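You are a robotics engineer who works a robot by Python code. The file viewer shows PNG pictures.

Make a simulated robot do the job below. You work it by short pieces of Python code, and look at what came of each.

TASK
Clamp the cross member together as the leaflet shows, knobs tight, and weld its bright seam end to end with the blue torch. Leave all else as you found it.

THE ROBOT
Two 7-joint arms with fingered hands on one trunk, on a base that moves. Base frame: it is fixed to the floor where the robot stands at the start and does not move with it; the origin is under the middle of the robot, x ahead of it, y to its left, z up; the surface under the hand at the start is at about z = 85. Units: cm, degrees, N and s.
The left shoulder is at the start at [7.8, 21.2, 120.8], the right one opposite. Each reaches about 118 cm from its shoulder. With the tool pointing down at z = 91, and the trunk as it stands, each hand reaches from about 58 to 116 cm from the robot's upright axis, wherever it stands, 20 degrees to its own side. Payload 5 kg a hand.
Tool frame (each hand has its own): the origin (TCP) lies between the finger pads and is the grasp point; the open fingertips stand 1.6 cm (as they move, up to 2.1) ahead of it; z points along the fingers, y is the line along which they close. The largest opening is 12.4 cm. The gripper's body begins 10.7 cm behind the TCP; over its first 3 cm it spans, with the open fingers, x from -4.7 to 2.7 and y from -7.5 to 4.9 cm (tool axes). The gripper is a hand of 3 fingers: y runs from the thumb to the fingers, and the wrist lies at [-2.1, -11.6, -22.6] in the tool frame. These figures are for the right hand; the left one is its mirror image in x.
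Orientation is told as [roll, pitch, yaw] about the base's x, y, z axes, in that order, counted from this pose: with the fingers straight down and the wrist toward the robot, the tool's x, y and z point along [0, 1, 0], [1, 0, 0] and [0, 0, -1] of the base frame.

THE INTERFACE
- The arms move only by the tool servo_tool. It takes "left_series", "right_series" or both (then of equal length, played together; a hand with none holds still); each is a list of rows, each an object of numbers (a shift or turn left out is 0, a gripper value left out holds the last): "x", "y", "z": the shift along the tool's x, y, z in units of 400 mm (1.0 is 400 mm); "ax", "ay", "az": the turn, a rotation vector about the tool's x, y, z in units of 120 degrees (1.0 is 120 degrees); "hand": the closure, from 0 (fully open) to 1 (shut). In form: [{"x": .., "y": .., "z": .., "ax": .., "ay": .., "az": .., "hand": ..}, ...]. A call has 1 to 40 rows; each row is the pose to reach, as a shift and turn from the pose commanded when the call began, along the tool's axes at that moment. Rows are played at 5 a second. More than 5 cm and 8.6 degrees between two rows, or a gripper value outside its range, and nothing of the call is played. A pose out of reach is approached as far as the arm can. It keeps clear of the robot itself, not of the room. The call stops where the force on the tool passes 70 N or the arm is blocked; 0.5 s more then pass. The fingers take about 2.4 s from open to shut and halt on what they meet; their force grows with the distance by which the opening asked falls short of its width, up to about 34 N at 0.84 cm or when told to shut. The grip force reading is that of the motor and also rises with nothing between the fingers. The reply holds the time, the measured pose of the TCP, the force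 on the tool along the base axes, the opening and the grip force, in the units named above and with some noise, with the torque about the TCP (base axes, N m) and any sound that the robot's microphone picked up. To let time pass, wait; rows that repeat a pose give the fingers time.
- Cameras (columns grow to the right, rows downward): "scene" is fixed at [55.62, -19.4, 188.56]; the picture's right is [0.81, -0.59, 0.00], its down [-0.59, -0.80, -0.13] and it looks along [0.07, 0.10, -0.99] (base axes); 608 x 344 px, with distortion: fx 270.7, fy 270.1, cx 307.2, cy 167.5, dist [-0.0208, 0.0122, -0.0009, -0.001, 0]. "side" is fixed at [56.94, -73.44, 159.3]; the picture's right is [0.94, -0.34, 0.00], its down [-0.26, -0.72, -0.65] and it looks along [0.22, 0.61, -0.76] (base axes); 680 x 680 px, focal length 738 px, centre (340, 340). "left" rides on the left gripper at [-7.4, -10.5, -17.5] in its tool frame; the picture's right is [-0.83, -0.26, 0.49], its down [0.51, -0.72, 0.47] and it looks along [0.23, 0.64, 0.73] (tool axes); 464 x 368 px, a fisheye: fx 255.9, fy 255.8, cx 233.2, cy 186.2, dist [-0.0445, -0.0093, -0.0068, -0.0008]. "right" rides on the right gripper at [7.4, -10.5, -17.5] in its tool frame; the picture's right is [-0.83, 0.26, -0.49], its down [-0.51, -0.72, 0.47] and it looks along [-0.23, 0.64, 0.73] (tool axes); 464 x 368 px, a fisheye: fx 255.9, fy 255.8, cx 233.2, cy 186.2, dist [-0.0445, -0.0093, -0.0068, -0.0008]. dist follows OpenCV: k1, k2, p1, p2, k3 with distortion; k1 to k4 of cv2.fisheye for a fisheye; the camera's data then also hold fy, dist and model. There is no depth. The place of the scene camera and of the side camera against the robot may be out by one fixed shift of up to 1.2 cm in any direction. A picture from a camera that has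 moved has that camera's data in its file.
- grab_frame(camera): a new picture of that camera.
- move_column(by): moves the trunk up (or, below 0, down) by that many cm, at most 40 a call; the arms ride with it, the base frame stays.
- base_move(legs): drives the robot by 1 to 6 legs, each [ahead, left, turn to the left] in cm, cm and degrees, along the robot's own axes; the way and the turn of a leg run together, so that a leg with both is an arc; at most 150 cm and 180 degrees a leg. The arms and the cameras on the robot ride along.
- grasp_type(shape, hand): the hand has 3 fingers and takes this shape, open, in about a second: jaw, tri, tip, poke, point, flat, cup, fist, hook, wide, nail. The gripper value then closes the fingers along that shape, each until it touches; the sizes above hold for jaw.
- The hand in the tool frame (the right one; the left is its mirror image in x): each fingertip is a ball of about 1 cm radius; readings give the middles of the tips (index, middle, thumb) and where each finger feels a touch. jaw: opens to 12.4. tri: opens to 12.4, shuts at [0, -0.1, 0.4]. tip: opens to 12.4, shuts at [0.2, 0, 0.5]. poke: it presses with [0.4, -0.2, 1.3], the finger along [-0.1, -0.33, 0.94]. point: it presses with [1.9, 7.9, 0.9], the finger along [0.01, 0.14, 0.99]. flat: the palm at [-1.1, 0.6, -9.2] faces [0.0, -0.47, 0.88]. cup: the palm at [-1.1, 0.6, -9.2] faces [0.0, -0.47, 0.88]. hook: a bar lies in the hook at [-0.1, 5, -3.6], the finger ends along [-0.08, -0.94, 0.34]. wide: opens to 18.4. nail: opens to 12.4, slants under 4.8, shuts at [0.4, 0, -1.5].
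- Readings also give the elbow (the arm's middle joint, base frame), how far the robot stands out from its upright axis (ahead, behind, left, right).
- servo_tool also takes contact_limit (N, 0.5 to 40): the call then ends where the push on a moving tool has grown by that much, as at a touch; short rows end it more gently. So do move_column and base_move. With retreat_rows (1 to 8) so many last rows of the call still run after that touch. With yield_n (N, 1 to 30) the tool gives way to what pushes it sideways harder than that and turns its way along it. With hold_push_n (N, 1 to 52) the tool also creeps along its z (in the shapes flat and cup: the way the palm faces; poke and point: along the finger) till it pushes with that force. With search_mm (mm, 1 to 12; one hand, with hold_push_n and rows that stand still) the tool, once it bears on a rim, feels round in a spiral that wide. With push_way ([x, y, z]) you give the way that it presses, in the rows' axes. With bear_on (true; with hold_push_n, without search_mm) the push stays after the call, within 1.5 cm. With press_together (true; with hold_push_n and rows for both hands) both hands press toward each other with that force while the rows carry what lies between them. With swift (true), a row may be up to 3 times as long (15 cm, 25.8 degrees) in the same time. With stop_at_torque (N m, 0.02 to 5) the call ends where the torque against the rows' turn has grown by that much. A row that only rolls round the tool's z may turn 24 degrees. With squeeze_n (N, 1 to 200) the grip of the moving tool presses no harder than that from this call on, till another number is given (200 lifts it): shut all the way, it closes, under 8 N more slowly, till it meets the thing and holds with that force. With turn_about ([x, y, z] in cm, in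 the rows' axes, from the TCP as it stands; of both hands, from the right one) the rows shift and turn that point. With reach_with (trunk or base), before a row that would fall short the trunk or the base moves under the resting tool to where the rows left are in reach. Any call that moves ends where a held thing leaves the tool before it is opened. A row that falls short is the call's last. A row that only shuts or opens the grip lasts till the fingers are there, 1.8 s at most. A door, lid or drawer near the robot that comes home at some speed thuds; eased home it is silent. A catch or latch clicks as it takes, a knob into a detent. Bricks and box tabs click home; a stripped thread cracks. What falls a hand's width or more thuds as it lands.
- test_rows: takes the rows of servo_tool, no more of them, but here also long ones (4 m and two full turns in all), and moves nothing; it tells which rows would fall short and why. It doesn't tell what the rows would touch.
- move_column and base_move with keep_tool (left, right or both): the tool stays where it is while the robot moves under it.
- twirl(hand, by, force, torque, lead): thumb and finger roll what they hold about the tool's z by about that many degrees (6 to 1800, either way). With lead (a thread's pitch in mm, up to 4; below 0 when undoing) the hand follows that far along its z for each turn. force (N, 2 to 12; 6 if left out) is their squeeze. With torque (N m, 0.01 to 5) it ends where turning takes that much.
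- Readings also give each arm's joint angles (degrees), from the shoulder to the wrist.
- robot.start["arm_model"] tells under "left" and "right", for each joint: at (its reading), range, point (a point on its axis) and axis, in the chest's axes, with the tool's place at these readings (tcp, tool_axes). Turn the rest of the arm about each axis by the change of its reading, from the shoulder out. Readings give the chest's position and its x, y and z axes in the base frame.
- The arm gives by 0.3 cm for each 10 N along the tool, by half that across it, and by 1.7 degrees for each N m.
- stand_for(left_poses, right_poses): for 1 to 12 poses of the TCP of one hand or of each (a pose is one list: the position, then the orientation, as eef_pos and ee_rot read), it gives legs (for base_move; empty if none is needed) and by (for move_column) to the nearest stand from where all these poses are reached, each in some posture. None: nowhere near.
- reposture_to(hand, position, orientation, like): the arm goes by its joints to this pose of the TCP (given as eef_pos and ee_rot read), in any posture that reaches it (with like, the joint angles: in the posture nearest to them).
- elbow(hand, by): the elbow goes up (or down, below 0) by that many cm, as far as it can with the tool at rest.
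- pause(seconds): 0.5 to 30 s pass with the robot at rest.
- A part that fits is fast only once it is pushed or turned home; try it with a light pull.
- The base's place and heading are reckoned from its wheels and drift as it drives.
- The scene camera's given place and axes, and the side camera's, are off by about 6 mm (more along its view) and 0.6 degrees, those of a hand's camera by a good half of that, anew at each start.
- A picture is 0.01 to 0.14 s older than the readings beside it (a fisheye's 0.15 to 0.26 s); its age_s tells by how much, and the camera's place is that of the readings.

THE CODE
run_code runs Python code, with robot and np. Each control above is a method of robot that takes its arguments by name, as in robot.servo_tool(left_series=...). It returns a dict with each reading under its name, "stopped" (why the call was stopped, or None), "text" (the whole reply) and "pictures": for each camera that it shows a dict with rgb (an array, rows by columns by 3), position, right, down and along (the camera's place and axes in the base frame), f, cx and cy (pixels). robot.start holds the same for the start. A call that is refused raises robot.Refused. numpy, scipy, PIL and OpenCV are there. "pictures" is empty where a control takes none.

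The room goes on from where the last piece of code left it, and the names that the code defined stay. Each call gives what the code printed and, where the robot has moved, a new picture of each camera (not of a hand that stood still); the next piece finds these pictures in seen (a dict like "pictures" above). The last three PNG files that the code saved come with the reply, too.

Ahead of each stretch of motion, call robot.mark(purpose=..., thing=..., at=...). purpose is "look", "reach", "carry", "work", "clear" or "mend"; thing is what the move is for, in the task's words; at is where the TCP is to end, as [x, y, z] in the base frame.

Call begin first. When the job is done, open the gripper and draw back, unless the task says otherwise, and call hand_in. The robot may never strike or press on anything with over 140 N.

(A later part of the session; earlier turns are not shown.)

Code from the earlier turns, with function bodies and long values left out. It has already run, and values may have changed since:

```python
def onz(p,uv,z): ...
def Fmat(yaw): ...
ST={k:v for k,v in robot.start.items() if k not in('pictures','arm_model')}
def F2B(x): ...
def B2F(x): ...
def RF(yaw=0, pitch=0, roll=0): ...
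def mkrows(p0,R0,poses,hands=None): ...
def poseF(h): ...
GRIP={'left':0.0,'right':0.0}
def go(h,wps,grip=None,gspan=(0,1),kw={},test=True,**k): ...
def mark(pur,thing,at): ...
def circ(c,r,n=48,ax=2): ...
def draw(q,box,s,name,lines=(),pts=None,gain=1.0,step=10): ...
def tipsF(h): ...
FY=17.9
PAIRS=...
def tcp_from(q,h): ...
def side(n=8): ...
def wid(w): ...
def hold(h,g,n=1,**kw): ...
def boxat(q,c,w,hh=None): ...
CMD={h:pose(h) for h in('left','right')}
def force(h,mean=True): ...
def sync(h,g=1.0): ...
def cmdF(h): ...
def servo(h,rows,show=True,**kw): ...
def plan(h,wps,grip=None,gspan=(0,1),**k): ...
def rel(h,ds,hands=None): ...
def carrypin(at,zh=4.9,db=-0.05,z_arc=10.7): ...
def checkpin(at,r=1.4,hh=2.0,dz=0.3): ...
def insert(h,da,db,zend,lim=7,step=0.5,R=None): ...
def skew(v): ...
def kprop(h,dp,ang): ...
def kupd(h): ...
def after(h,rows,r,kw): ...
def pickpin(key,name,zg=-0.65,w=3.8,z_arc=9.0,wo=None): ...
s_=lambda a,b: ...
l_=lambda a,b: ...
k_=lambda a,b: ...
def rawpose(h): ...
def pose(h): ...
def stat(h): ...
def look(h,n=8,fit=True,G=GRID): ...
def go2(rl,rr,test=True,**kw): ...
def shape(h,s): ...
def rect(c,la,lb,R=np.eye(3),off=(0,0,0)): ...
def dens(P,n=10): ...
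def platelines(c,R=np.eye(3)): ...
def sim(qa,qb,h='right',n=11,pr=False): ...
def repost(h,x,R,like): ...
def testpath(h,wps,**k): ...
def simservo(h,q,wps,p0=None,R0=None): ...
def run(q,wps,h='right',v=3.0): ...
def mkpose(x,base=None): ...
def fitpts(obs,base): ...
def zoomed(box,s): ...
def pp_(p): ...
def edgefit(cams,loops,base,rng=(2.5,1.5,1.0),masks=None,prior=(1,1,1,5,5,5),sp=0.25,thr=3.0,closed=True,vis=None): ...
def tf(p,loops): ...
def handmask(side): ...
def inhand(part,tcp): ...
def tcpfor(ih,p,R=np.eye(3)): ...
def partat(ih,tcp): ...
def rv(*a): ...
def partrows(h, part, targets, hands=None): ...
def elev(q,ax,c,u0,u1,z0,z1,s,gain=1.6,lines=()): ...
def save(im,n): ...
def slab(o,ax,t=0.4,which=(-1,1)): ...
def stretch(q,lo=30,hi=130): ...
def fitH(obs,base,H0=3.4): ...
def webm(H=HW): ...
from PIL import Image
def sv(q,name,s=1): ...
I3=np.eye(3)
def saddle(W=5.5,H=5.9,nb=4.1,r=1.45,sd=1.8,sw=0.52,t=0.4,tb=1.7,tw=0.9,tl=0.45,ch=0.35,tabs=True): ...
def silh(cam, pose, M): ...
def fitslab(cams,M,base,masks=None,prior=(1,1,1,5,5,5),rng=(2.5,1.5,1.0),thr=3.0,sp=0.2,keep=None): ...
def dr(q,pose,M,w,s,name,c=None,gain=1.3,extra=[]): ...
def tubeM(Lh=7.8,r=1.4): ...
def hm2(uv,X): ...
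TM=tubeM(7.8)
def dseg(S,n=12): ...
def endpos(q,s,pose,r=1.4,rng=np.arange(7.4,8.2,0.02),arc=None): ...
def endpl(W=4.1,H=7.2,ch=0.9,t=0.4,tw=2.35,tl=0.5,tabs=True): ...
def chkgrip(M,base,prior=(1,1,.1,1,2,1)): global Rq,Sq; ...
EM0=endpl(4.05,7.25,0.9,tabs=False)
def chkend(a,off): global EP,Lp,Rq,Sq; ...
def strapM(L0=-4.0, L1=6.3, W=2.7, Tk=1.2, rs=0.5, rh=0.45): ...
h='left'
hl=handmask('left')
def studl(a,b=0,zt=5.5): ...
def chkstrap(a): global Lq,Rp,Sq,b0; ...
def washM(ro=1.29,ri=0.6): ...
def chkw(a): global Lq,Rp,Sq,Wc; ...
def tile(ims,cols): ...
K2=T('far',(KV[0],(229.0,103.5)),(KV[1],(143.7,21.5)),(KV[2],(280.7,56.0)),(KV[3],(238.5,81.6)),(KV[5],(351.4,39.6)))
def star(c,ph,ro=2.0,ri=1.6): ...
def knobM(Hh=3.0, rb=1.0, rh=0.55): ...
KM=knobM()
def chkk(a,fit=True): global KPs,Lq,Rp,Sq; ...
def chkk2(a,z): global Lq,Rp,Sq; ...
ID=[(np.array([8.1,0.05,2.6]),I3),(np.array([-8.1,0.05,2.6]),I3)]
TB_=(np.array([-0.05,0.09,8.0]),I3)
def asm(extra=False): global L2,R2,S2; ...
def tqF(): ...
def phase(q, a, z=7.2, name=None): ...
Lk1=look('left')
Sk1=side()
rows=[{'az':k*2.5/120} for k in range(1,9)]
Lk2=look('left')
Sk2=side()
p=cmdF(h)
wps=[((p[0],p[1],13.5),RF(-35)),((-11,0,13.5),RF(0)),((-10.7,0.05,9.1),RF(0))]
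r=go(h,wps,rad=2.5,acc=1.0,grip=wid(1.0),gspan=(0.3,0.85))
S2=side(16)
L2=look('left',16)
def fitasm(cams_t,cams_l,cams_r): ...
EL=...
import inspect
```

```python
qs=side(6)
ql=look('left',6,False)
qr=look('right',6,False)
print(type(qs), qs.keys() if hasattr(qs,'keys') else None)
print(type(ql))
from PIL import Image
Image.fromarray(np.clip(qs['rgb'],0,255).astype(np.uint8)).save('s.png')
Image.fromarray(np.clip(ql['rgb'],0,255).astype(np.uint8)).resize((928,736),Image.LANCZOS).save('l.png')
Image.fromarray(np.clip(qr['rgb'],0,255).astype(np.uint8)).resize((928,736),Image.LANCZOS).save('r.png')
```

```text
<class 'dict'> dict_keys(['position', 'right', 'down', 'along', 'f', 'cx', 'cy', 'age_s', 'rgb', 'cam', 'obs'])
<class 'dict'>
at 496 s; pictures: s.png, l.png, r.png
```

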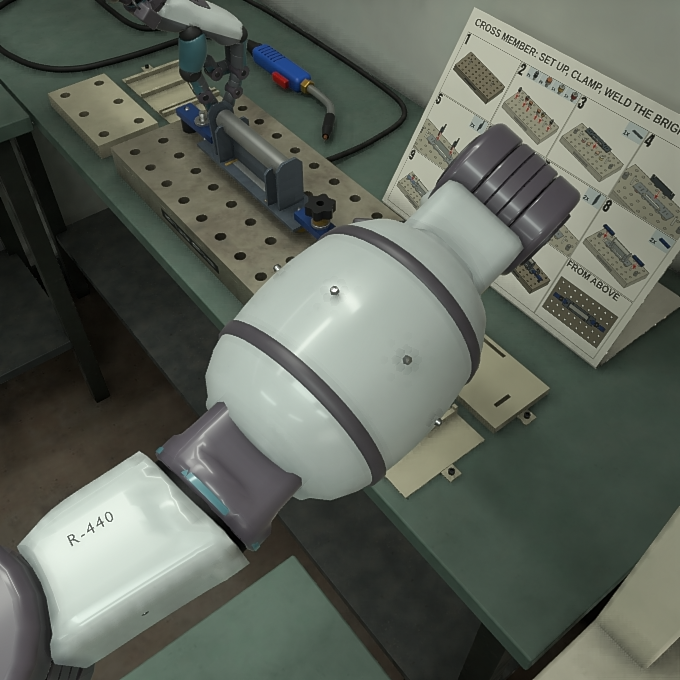

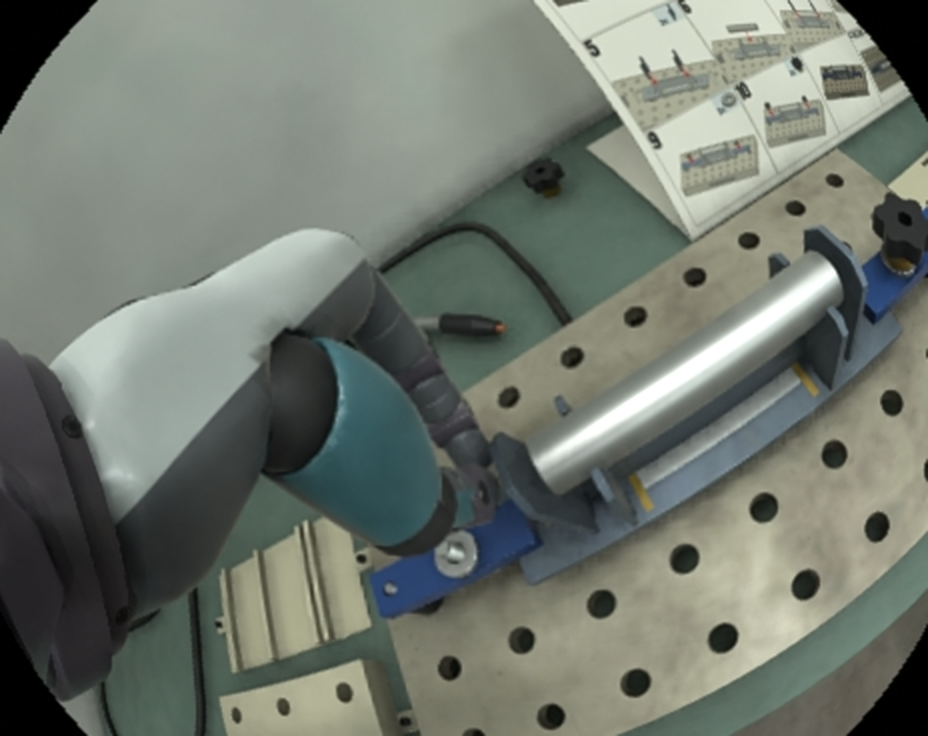

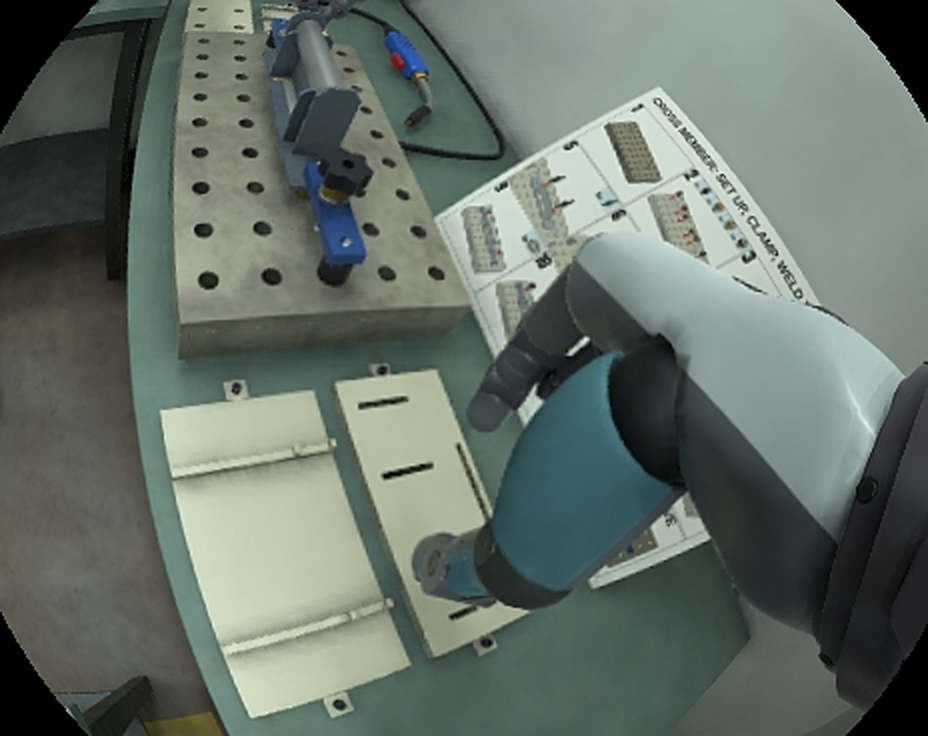

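```python
print(tipsF('left')); print(ST['left_fingertips']); print(ID); print(TB_)
Lq=look('left',12)
draw(Lq,boxat(Lq,(-8.5,0,6),45),10,'a.png',gain=1.5,lines=sum([tf(e,silh(Lq,e,EM0)) for e in ID],[])+tf(TB_,TM(Lq,TB_)))
```

```text
[[-10.67   2.5    8.65]
 [-12.3    0.71  14.9 ]
 [-11.05  -0.34   8.82]]
[[-0.28, 1.43, 0.47], [1.3, -0.45, -5.77], [0.01, -1.43, 0.32]]
[(array([8.1 , 0.05, 2.6 ]), array([[1., 0., 0.],
       [0., 1., 0.],
       [0., 0., 1.]])), (array([-8.1 ,  0.05,  2.6 ]), array([[1., 0., 0.],
       [0., 1., 0.],
       [0., 0., 1.]]))]
(array([-0.05,  0.09,  8.  ]), array([[1., 0., 0.],
       [0., 1., 0.],
       [0., 0., 1.]]))
n 19 rms 0.08 x [-0.13  0.07  0.   -0.03 -0.04  0.  ]
vision TCP [-11.11   1.15   9.12] minus reading [-0.11  0.06 -0.01] rot [-0.03 -0.04  0.  ]
at 496 s; pictures: a.png
```

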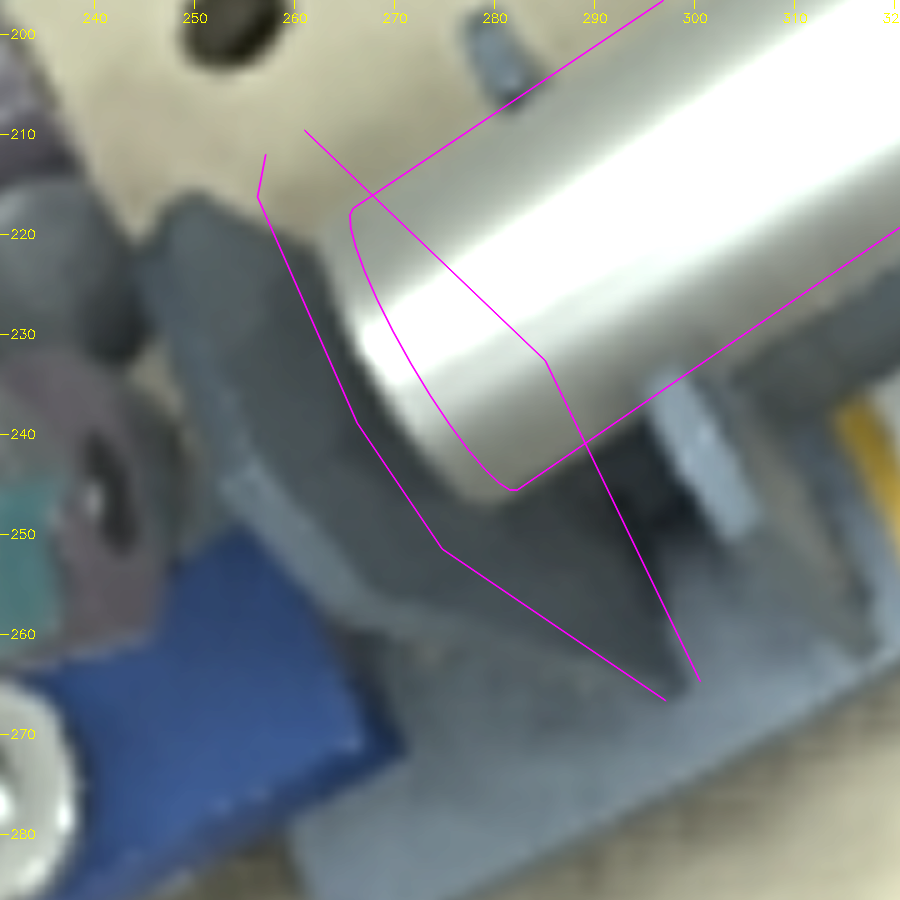

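```python
h='left'
sync(h)
mark('mend','left end plate',(-9.4,0,9.1))
R=RF(5.5)
p0,R0=CMD[h]
tg=[((-10.8,0.4,9.1),RF(2)),((-10.5,0.0,9.1),R),((-10.2,0,9.1),R),((-9.9,0,9.1),R),((-9.65,0,9.1),R),((-9.45,0,9.1),R)]
rows=mkrows(p0,R0,[(F2B(a),b) for a,b in tg],None)
r=servo(h,rows,contact_limit=5)
print(force(h)); print(tipsF(h)); print(ST.get('left_touch'))
Lq=look('left',12)
draw(Lq,boxat(Lq,(-8.5,0,6),45),10,'a.png',gain=1.5,lines=sum([tf(e,silh(Lq,e,EM0)) for e in ID],[])+tf(TB_,TM(Lq,TB_)))
S2=side(12)
draw(S2,boxat(S2,(0,0,6),75,65),7,'b.png',gain=1.5,lines=sum([tf(e,silh(S2,e,EM0)) for e in ID],[])+tf(TB_,TM(S2,TB_)))
```

```text
| left_touch: [-, -, [-1.0, -1.88, -0.16]] | left joints allow a turn about the tool's z of: [240.0, -90.0]
left t=497.8 F[-9.45  0.02  9.18] rpy[0.1 0.1 5.4] force(F)[-0.35  0.22  1.2 ] tq[ 0.01 -0.01  0.03] w=0.83 g=0.0 q=[126, 53, -97, 118, 56, -86, 90] elbF[-54. -21.  34.]
[0.1 0.4 1.2]
[[ -9.26   1.59   8.6 ]
 [-10.72  -0.52  14.89]
 [ -9.37  -1.59   8.74]]
[None, None, [-1.0, -1.88, -0.16]]
n 22 rms 0.09 x [-0.16  0.06 -0.08  0.08 -0.03 -0.04]
vision TCP [-9.59  0.11  9.11] minus reading [-0.14  0.09 -0.07] rot [ 0.08 -0.03 -0.04]
at 498 s; pictures: scene, left, side, a.png, b.png
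```

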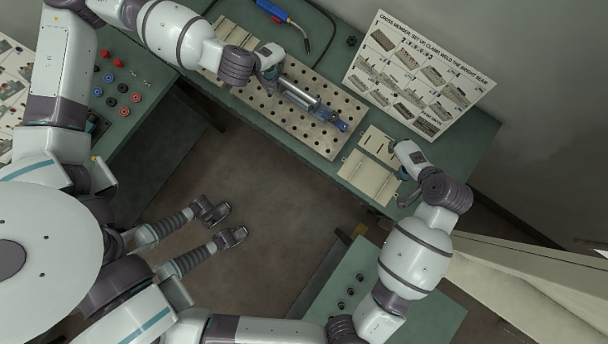

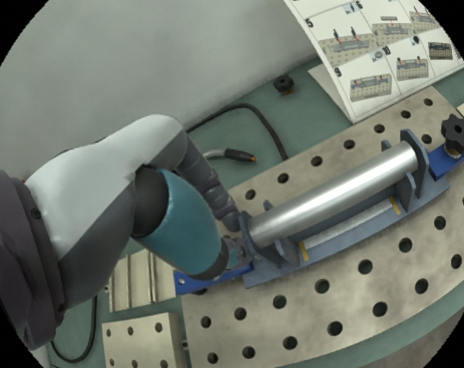

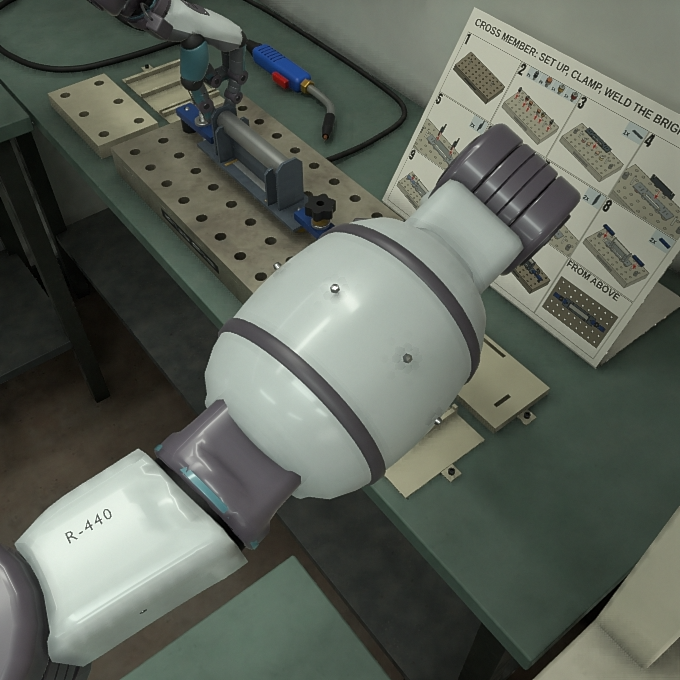

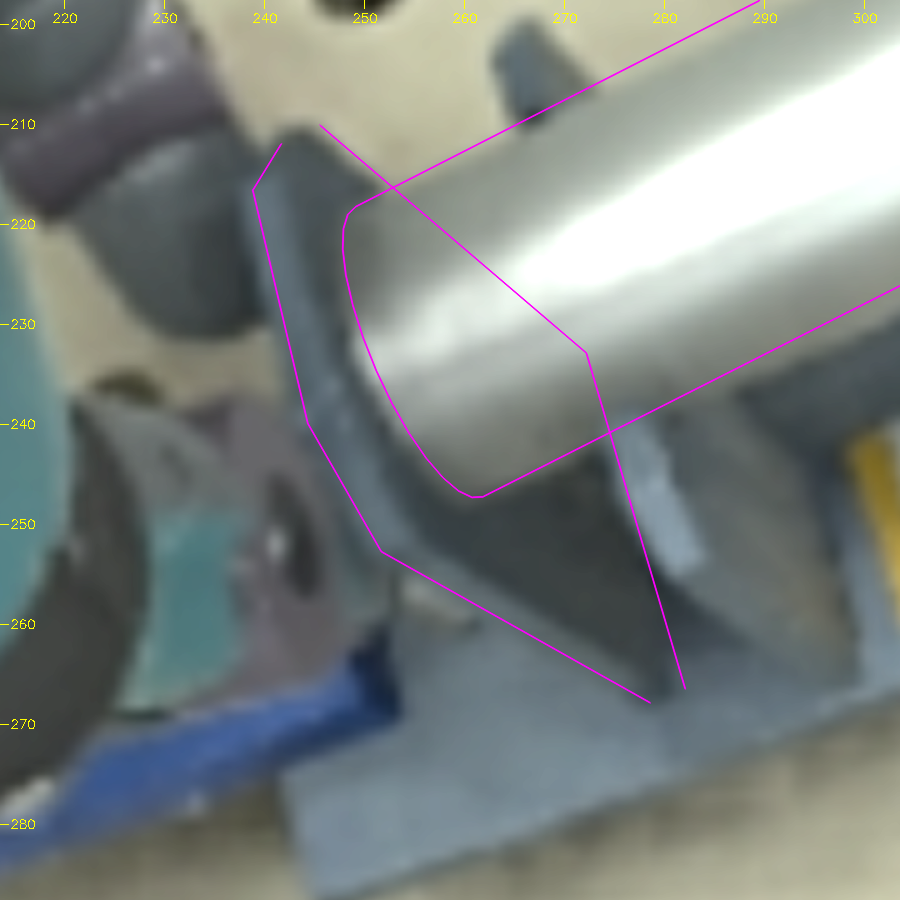

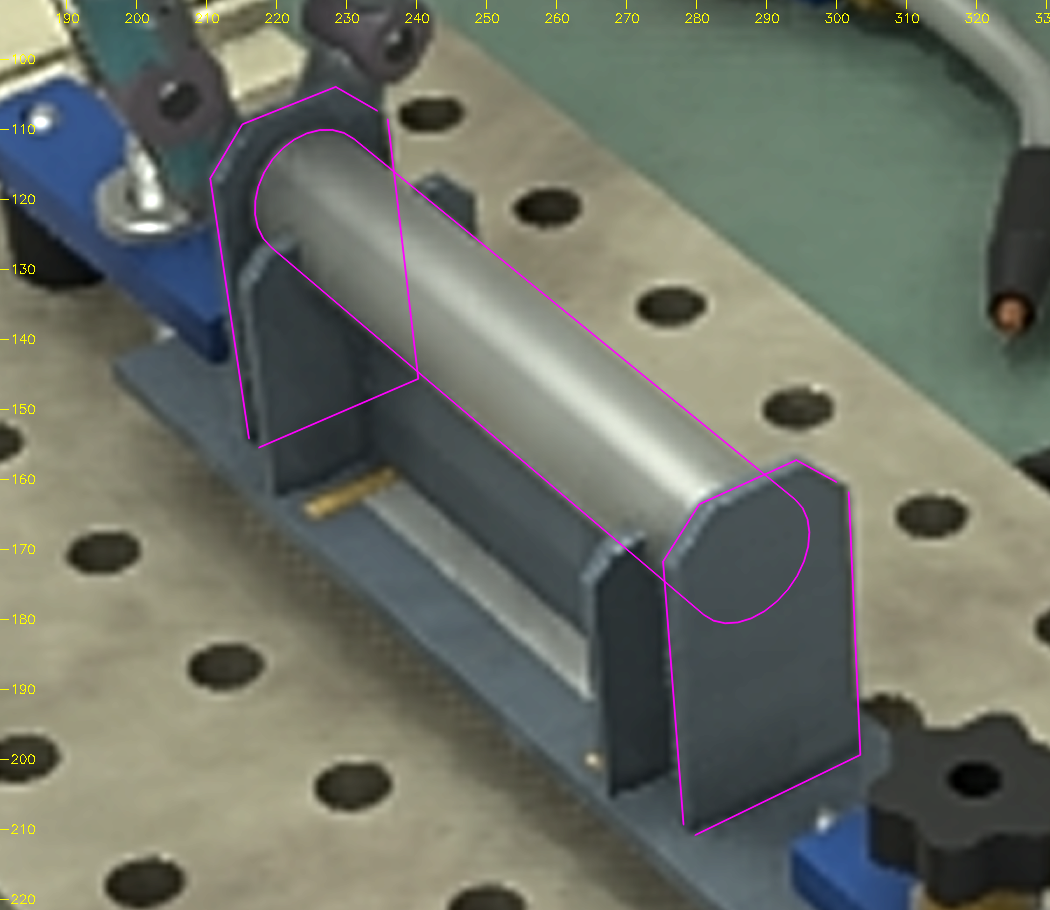

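```python
print(K2)
q0=np.array(ST['left_joint angles'],float)
wps=[((-10.4,0,9.4),RF(5)),((-10.4,1,14),RF(3)),((-3,14,14),RF(-15)),((2.35,32.68,9),RF(-27)),((2.35,32.68,3.5),RF(-27))]
o=run(q0,wps,h='left'); np.set_printoptions(linewidth=200)
print(np.round(o[::2],1)); print(o[-1])
rows=plan(h,wps,wid(4.6),(0.2,0.8),v=4,w=7.5); print(len(rows))
print(robot.test_rows(left_series=rows)['text'][:600])
```

```text
[ 2.36 32.7  -2.03]
[[127.3  54.2 -96.5 117.5  57.3 -85.3  87.3   0.  -54.7 -21.8  35.2]
 [128.7  52.3 -95.3 111.8  60.  -81.7  79.    0.  -53.4 -21.1  36.2]
 [127.7  48.4 -94.9 102.4  61.8 -74.7  68.4   0.  -50.4 -19.5  36. ]
 [126.4  44.  -94.4  91.9  65.1 -68.   56.5   0.  -47.  -17.9  35.6]
 [124.6  39.1 -94.   80.4  68.2 -62.9  46.8   0.  -43.1 -16.5  34.7]
 [122.4  33.3 -92.9  66.7  72.8 -58.3  35.    0.  -38.4 -15.2  33.4]
 [120.   25.3 -90.6  49.   79.1 -54.9  19.5   0.  -31.8 -14.4  31.8]
 [116.8  20.9 -89.4  39.4  81.6 -51.7  12.    0.  -28.1 -14.3  29.4]]
[115.69  20.77 -89.54  39.08  81.36 -50.56  11.98   0.02 -27.98 -14.37  28.48]
15
every row is in reach
left fingertips at the last pose, as now bent (base frame): [[109.3, 20.0, 92.8], [107.6, 21.8, 99.1], [106.3, 20.8, 93.0]]
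at 498 s; pictures: scene, side
```

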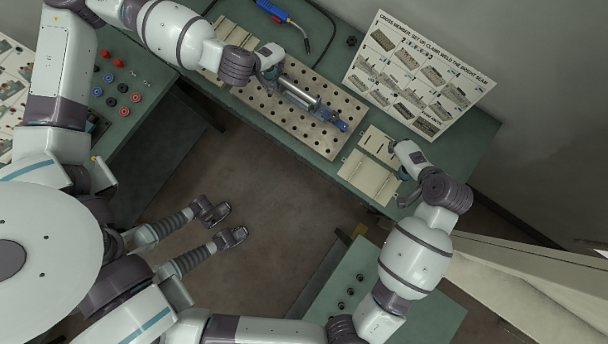

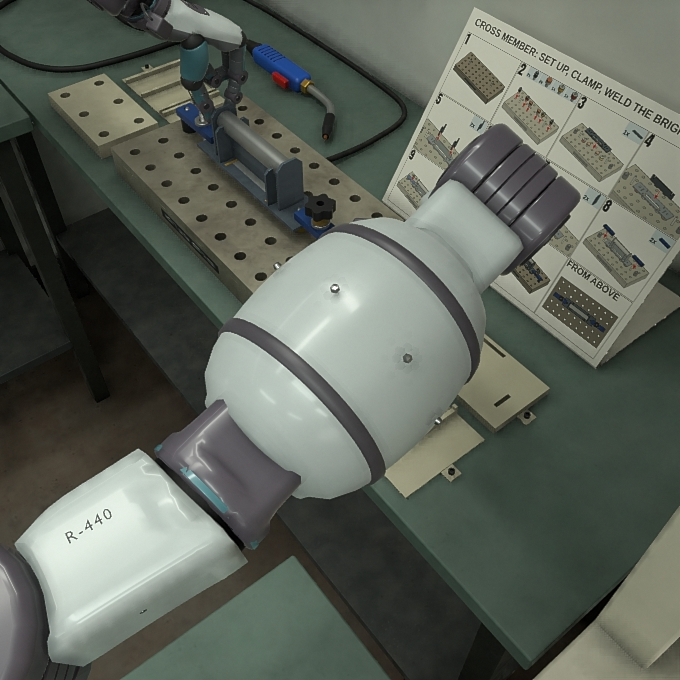

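```python
mark('reach','knob',(2.35,32.68,-2.25))
r=go(h,wps,grip=wid(4.8),gspan=(0.3,0.8),v=4,w=7.5,acc=1.0)
Lq=look('left',12)
S2=side(12); 
draw(S2,boxat(S2,(0,0,6),75,65),7,'b.png',gain=1.5,lines=sum([tf(e,silh(S2,e,EM0)) for e in ID],[])+tf(TB_,TM(S2,TB_)))
K=(np.array([2.36,32.7,-5.0]),I3)
draw(Lq,boxat(Lq,K[0]+[0,0,2],40),11,'a.png',lines=tf(K,KM(Lq,K)),gain=1.7)
```

```text
| left joints allow a turn about the tool's z of: [20.0, -60.0]
left t=501.2 F[ 2.47 32.63  3.43] rpy[  0.1   0.1 -26.9] force(F)[0.72 0.29 0.1 ] tq[ 0.03  0.03 -0.04] w=4.57 g=0.2 q=[116, 21, -90, 39, 81, -51, 12] elbF[-28. -14.  28.]
n 0 rms nan x [0. 0. 0. 0. 0. 0.]
vision TCP [ 2.47 32.63  3.43] minus reading [0. 0. 0.] rot [ 0.  0. -0.]
at 501 s; pictures: scene, left, side, b.png, a.png
```

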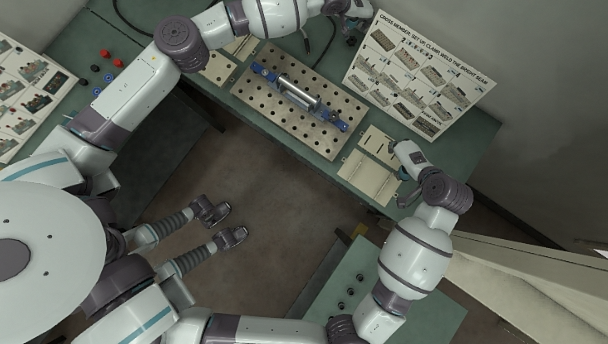

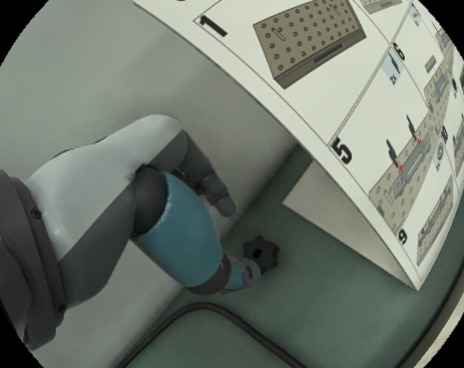

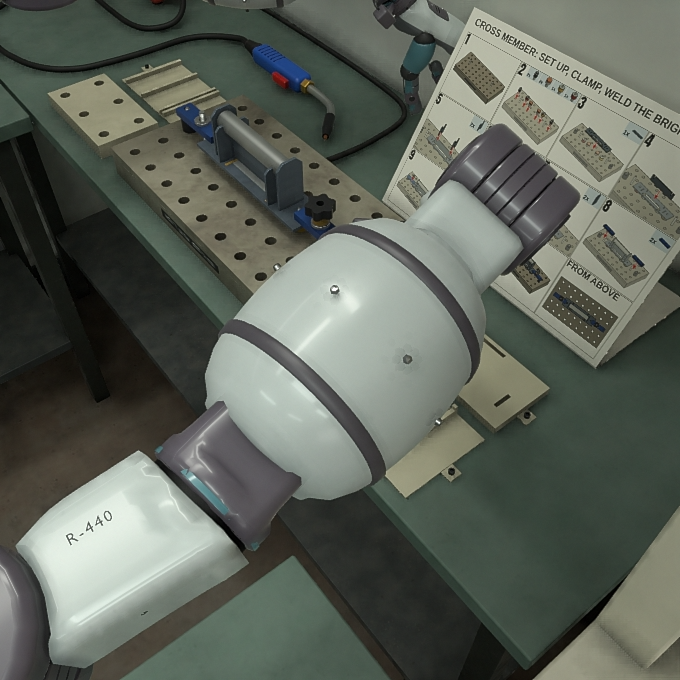

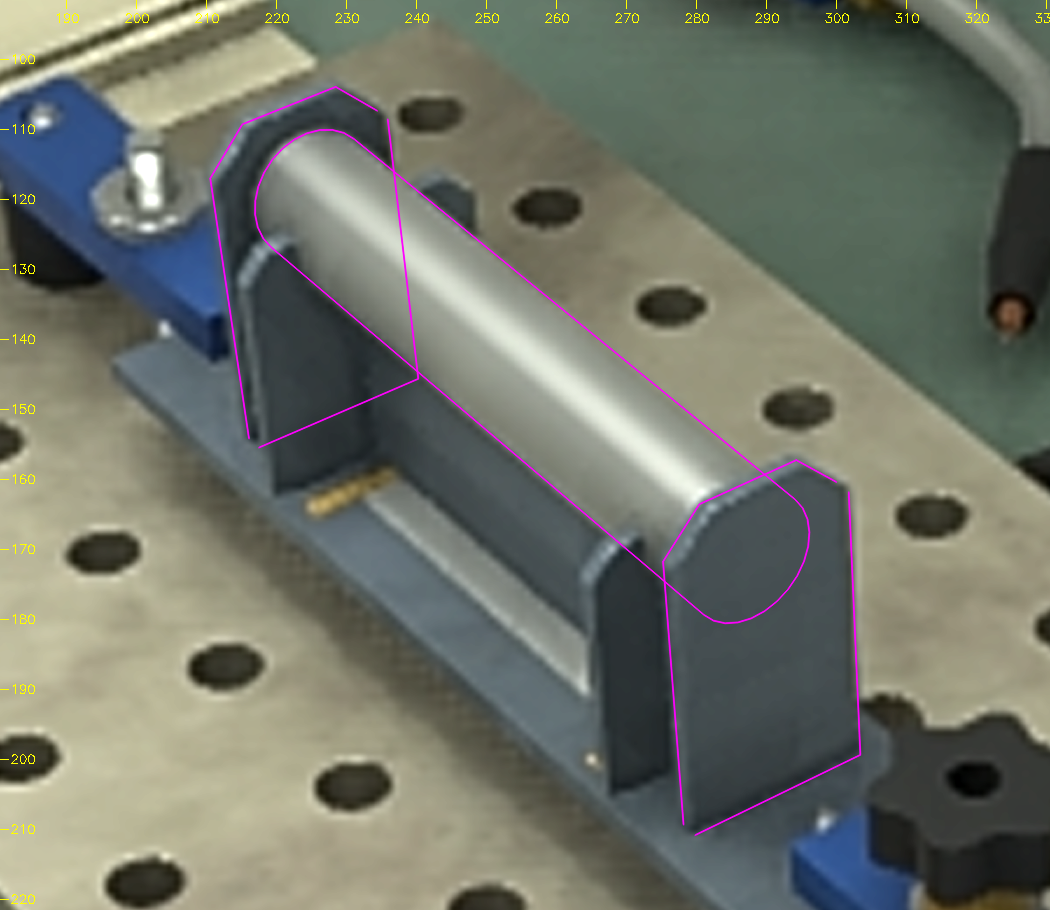

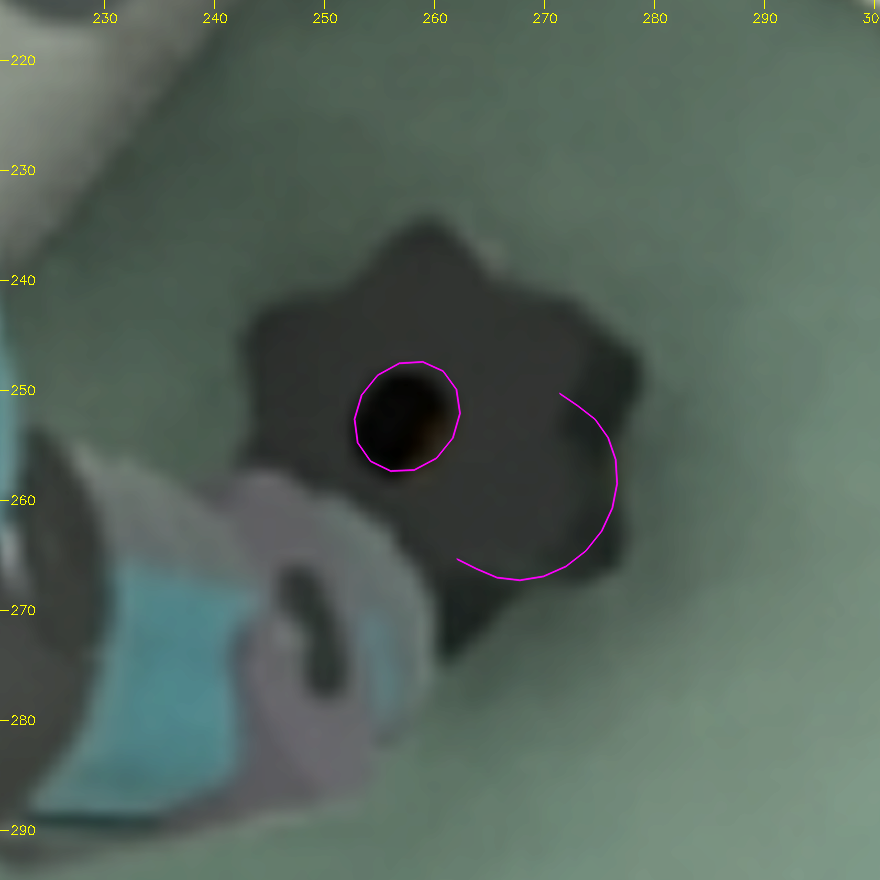

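```python
PAIRS['left'].pop()
kc=onz(Lq,np.array([257.2,253.0]),-2.03); print(kc)
print(tipsF(h), ST['left_fingertips'])
# nominal: knob = TCP + R@[-0.07,0,..]
R=RF(-27); 
tgt=kc-(Fmat(FY).T@R)@np.array([-0.07,0,0]); tgt[2]=-2.25
off=poseF(h)[0]-cmdF(h); print('reading-cmd',off, 'tgt',tgt)
r=go(h,[(tgt-off*np.array([.5,.5,.5]),R)],v=2.0,acc=0.8,kw=dict(contact_limit=6))
Lq=look('left',12,False)
print(tipsF(h))
draw(Lq,boxat(Lq,K[0]+[0,0,2],45),10,'a.png',lines=tf(K,KM(Lq,K)),gain=1.7)
```

```text
[ 2.29 32.69 -2.03]
[[ 3.96 35.56  2.91]
 [ 1.1  32.85  9.14]
 [ 0.86 29.44  3.04]] [[0.0, 3.29, 0.51], [1.33, -0.43, -5.71], [-0.01, -3.57, 0.4]]
reading-cmd [ 0.04 -0.01 -0.02] tgt [ 2.22 32.73 -2.25]
  | left joints allow a turn about the tool's z of: [20.0, -60.0]
left t=503.9 F[ 2.07 32.95 -2.36] rpy[  0.1   0.1 -26.9] force(F)[ 0.61 -0.72  0.1 ] tq[ 0.04  0.04 -0.02] w=4.57 g=0.0 q=[112, 19, -88, 36, 80, -48, 10] elbF[-27. -14.  25.]
[[ 3.55 35.88 -2.88]
 [ 0.7  33.17  3.35]
 [ 0.46 29.76 -2.75]]
at 504 s; pictures: scene, left, side, a.png
```

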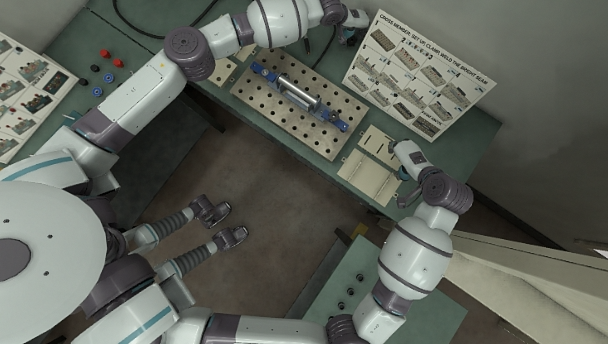

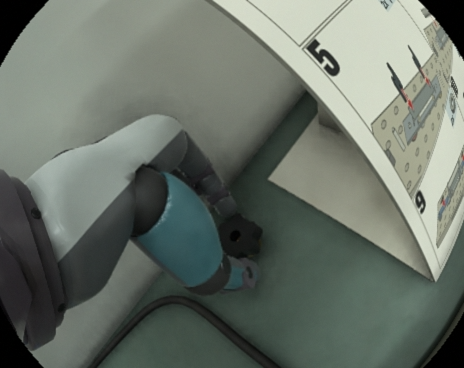

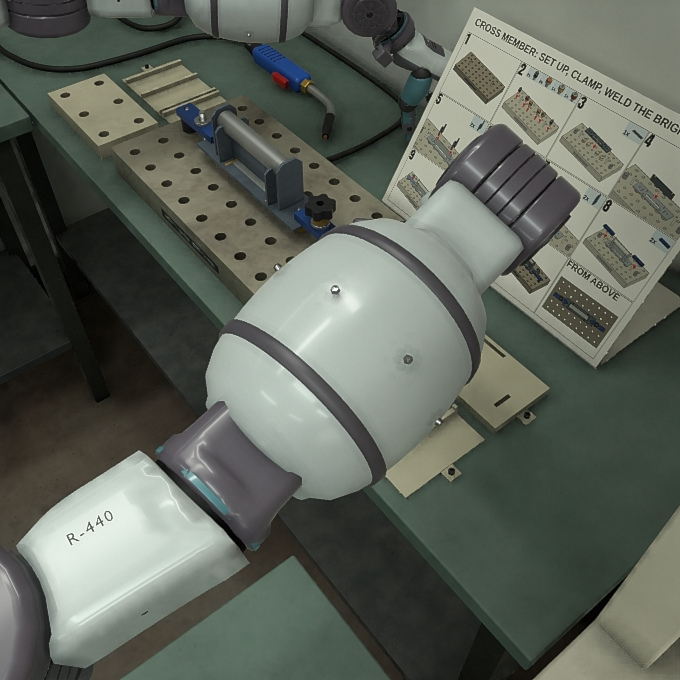

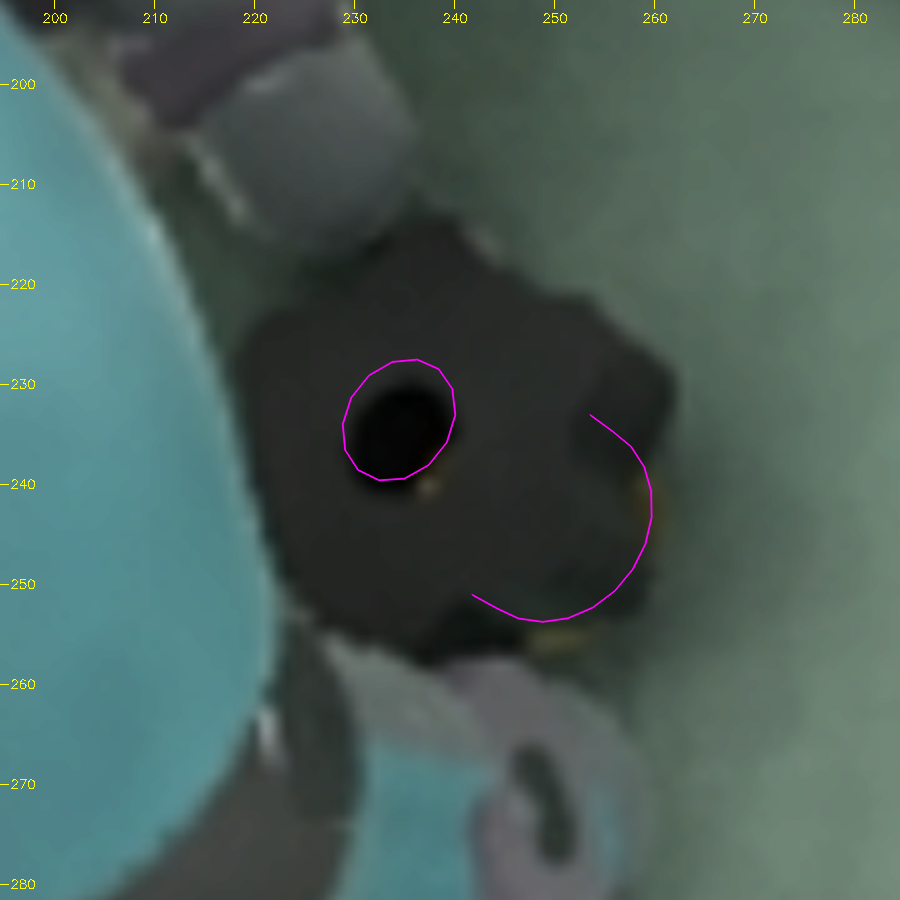

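```python
kc2=onz(Lq,np.array([234.7,235.5]),-2.03); p,Rr=poseF(h); print(kc2, Rr.T@(kc2-p))
d=kc2-Rr@np.array([-0.07,0,0])-p; d[2]=-2.25-p[2]; print('shift',d)
rows=rel(h,[d*0.7,d,d,d,d],[wid(4.4),wid(4.1),wid(3.8),wid(3.4),1.0])
r=servo(h,rows,squeeze_n=16)
print(ST['left_touch'], ST['left_fingertips'])
Lq=look('left',12,False)
p,Rr=poseF(h); KP=(p+Rr@np.array([-0.07,0,0]),I3); KP[0][2]=-5
draw(Lq,boxat(Lq,K[0]+[0,0,2],45),10,'a.png',lines=tf(KP,KM(Lq,KP)),gain=1.7)
```

```text
[ 2.25 32.56 -2.03] [-0.34 -0.27 -0.33]
shift [ 0.12 -0.36  0.11]
  | left_mean force: [0.29, 0.09, -0.06] | left_touch: [[-0.26, 2.01, 0.53], -, [0.0, -1.84, 0.38]] | right_mean force: [0.3, -0.37, 0.06] | left joints allow a turn about the tool's z of: [20.0, -60.0]
left t=506.0 F[ 2.19 32.7  -2.22] rpy[  0.1   0.1 -26.9] force(F)[ 0.    0.3  -0.06] tq[ 0.02 -0.02 -0.02] w=3.31 g=15.8 q=[113, 20, -90, 37, 81, -47, 12] elbF[-28. -14.  25.]
[[-0.26, 2.01, 0.53], None, [0.0, -1.84, 0.38]] [[-0.22, 2.58, 0.54], [1.37, -0.49, -6.7], [-0.01, -2.75, 0.33]]
at 506 s; pictures: scene, left, side, a.png
```

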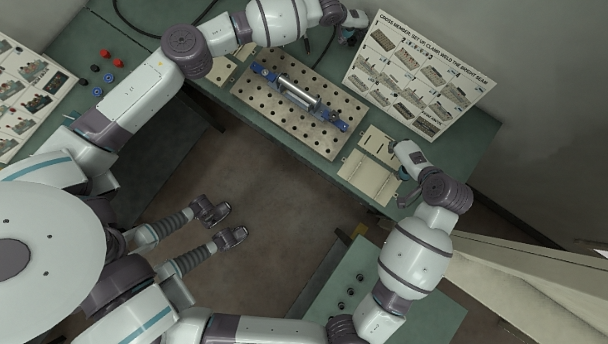

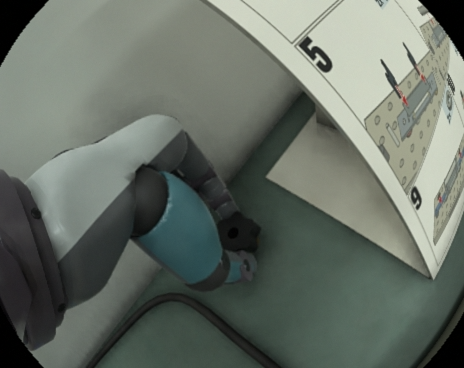

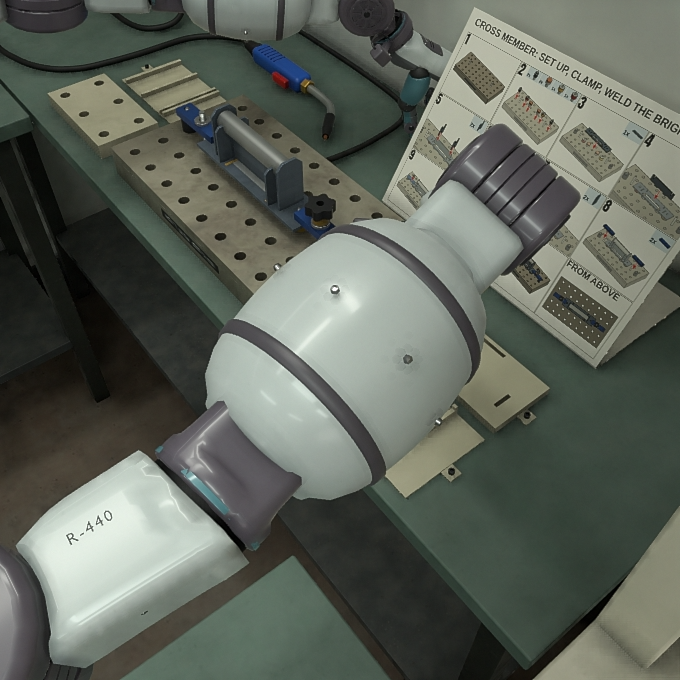

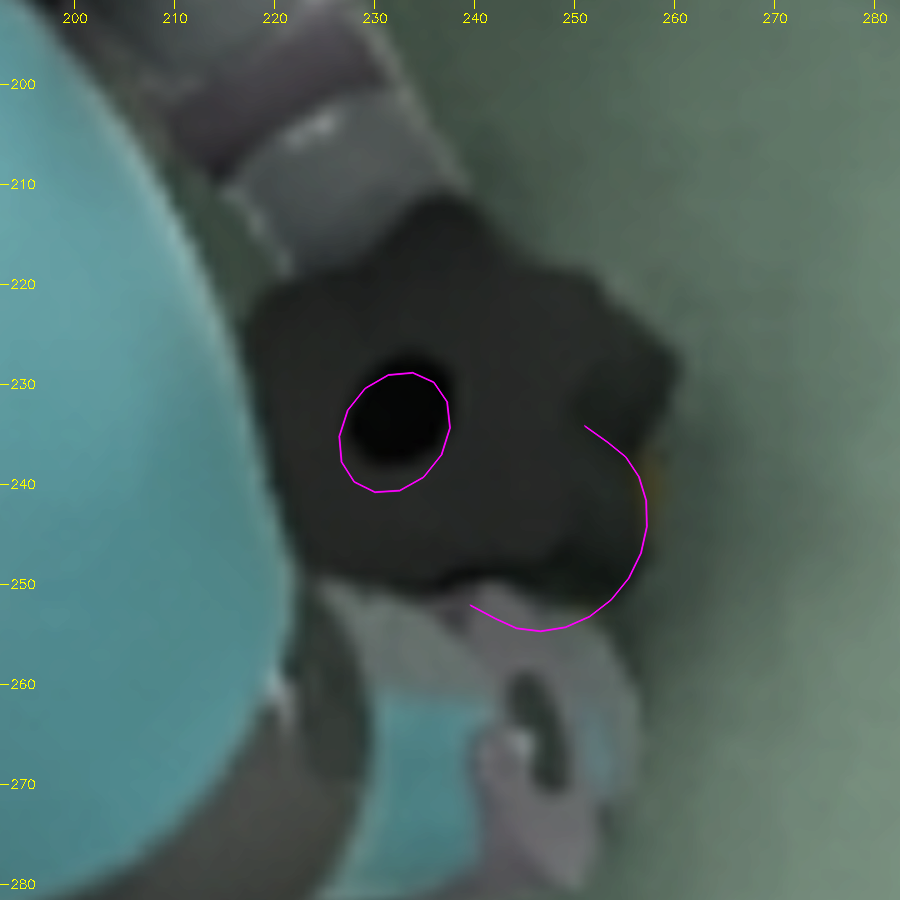

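```python
kc3=onz(Lq,np.array([232.7,232.7]),-2.03); p,Rr=poseF(h); kin=Rr.T@(kc3-p); print('knob top in tool',kin)
KIN=np.array([kin[0],kin[1],kin[2]+2.97]); print(KIN)
R=RF(20); Rf=Fmat(FY).T@R
tg=np.array([-15,0,6.6])-Rf@KIN+[0.1,-0.05,0]; print(tg)
wps=[((2.2,32.6,4),RF(-27)),((-3,26,11),RF(-20)),((-14.5,11,12),RF(8)),(tg+[0,0,2.4],R),(tg,R)]
o=run(np.array(ST['left_joint angles'],float),wps,h='left'); print(np.round(o[::3],1),o[-1])
mark('carry','knob',tg-[0,0,1.85])
r=go(h,wps,v=4,w=7.5,acc=1.0,rad=5)
Sq=side(); Lq=look('left'); tp=tcp_from(Lq,h)
KPs=(tp[0]+tp[1]@KIN,I3); print('nominal',KPs[0])
for q,nm,w in zip([Lq,Sq],'ab',(36,30)):
    draw(q,boxat(q,KPs[0]+[0,0,1],w),470//w,nm+'.png',lines=tf(KPs,KM(q,KPs))+[circ((-15,0,5.7),0.4)],gain=1.7)
```

```text
knob top in tool [-0.19  0.16 -0.19]
[-0.19  0.16  2.78]
[-15.02  -0.26   9.38]
[[114.6  21.  -90.3  39.3  81.1 -48.9  12.5   0.  -28.1 -14.2  26.9]
 [120.   29.3 -92.7  55.5  76.7 -53.9  25.5   0.  -35.  -14.4  31.1]
 [124.5  38.9 -95.2  74.   69.9 -60.4  43.4   0.  -42.9 -16.1  34. ]
 [127.2  47.2 -97.3  90.7  62.5 -69.6  63.9   0.  -49.5 -18.8  35.1]
 [129.1  53.5 -98.2 104.2  59.  -80.6  80.5   0.  -54.1 -21.3  35.6]
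 [130.1  55.9 -98.4 116.6  58.7 -91.6  96.    0.  -55.9 -22.5  35.8]] [128.49  56.16 -99.42 119.61  57.12 -93.14 101.13   0.04 -56.   -22.47  34.91]
  | left_touch: [[-0.2, 1.88, 0.54], -, [-0.04, -2.03, 0.36]] | left joints allow a turn about the tool's z of: [250.0, -80.0]
left t=509.7 F[-15.35  -0.22   9.25] rpy[ 0.1  0.1 19.8] force(F)[-0.83  0.69  0.5 ] tq[-0.02 -0.03  0.01] w=3.34 g=15.9 q=[126, 56, -98, 119, 56, -93, 100] elbF[-56. -22.  34.]
Traceback (most recent call last):
  File "code11", line 61, in go
    return servo(h,rows,**kw)
  File "code19", line 27, in servo
    r=upd(robot.servo_tool(**{h+'_series':rows},**kw),show,h); after(h,rows,r,kw); return r
                                                               ~~~~~^^^^^^^^^^^^^
  File "code28", line 30, in after
    kprop(h,CMD[h][0]-old[0],np.degrees(Rot.from_matrix(CMD[h][1]@old[1].T).magnitude())); kupd(h)
    ~~~~~^^^^^^^^^^^^^^^^^^^^^^^^^^^^^^^^^^^^^^^^^^^^^^^^^^^^^^^^^^^^^^^^^^^^^^^^^^^^^^^^
  File "code28", line 6, in kprop
    KP[h]=A@KP[h]@A.T+np.diag([.015**2+L*.012**2]*3+[np.radians(.015)**2*(1+L)]*3)
            ~~^^^
TypeError: tuple indices must be integers or slices, not str
at 510 s; pictures: scene, left, side
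```

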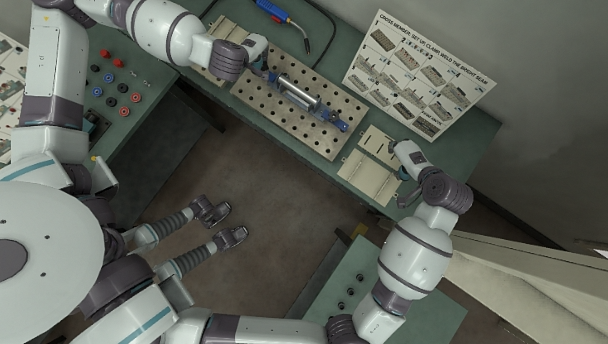

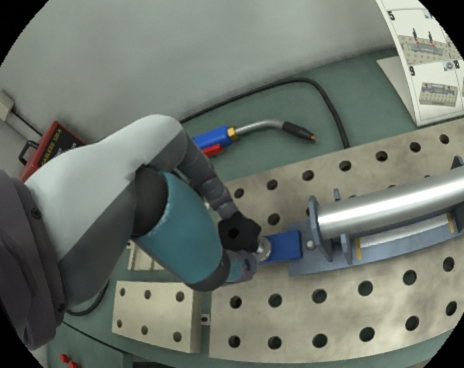

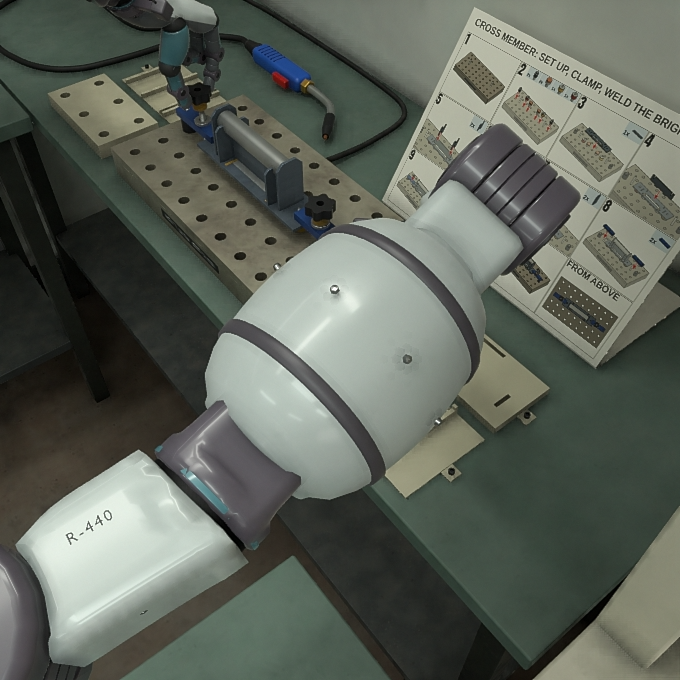

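```python
KP={hh:np.diag([.25**2]*3+[np.radians(.2)**2]*3) for hh in('left','right')}
kupd('left'); print(cmdF('left'))
Sq=side(); Lq=look('left'); tp=tcp_from(Lq,h)
KPs=(tp[0]+tp[1]@KIN,I3); print('nominal',KPs[0])
KP2=fitslab([Lq,Sq],KM,KPs,prior=(.3,.3,.3,3,3,.01),masks=[lambda uv,X:X[:,2]>2,None],sp=0.1,thr=2)
for q,nm,w in zip([Lq,Sq],'ab',(36,30)):
    draw(q,boxat(q,KPs[0]+[0,0,1],w),470//w,nm+'.png',lines=tf(KPs,KM(q,KPs))+[circ((-15,0,5.7),0.4)],gain=1.7)
```

```text
cmd-meas gap [-0.33  0.04 -0.13]
[-15.34  -0.22   9.26]
n 20 rms 0.06 x [ 0.    0.04 -0.16  0.1   0.02  0.03]
vision TCP [-15.36  -0.15   9.11] minus reading [-0.01  0.07 -0.14] rot [0.1  0.02 0.03]
nominal [-15.25   0.06   6.33]
edges [22, 62] med 0.17 -> [-14.94  -0.11   6.44] rot [-1.03 -4.33 -0.  ]
at 510 s; pictures: a.png, b.png
```

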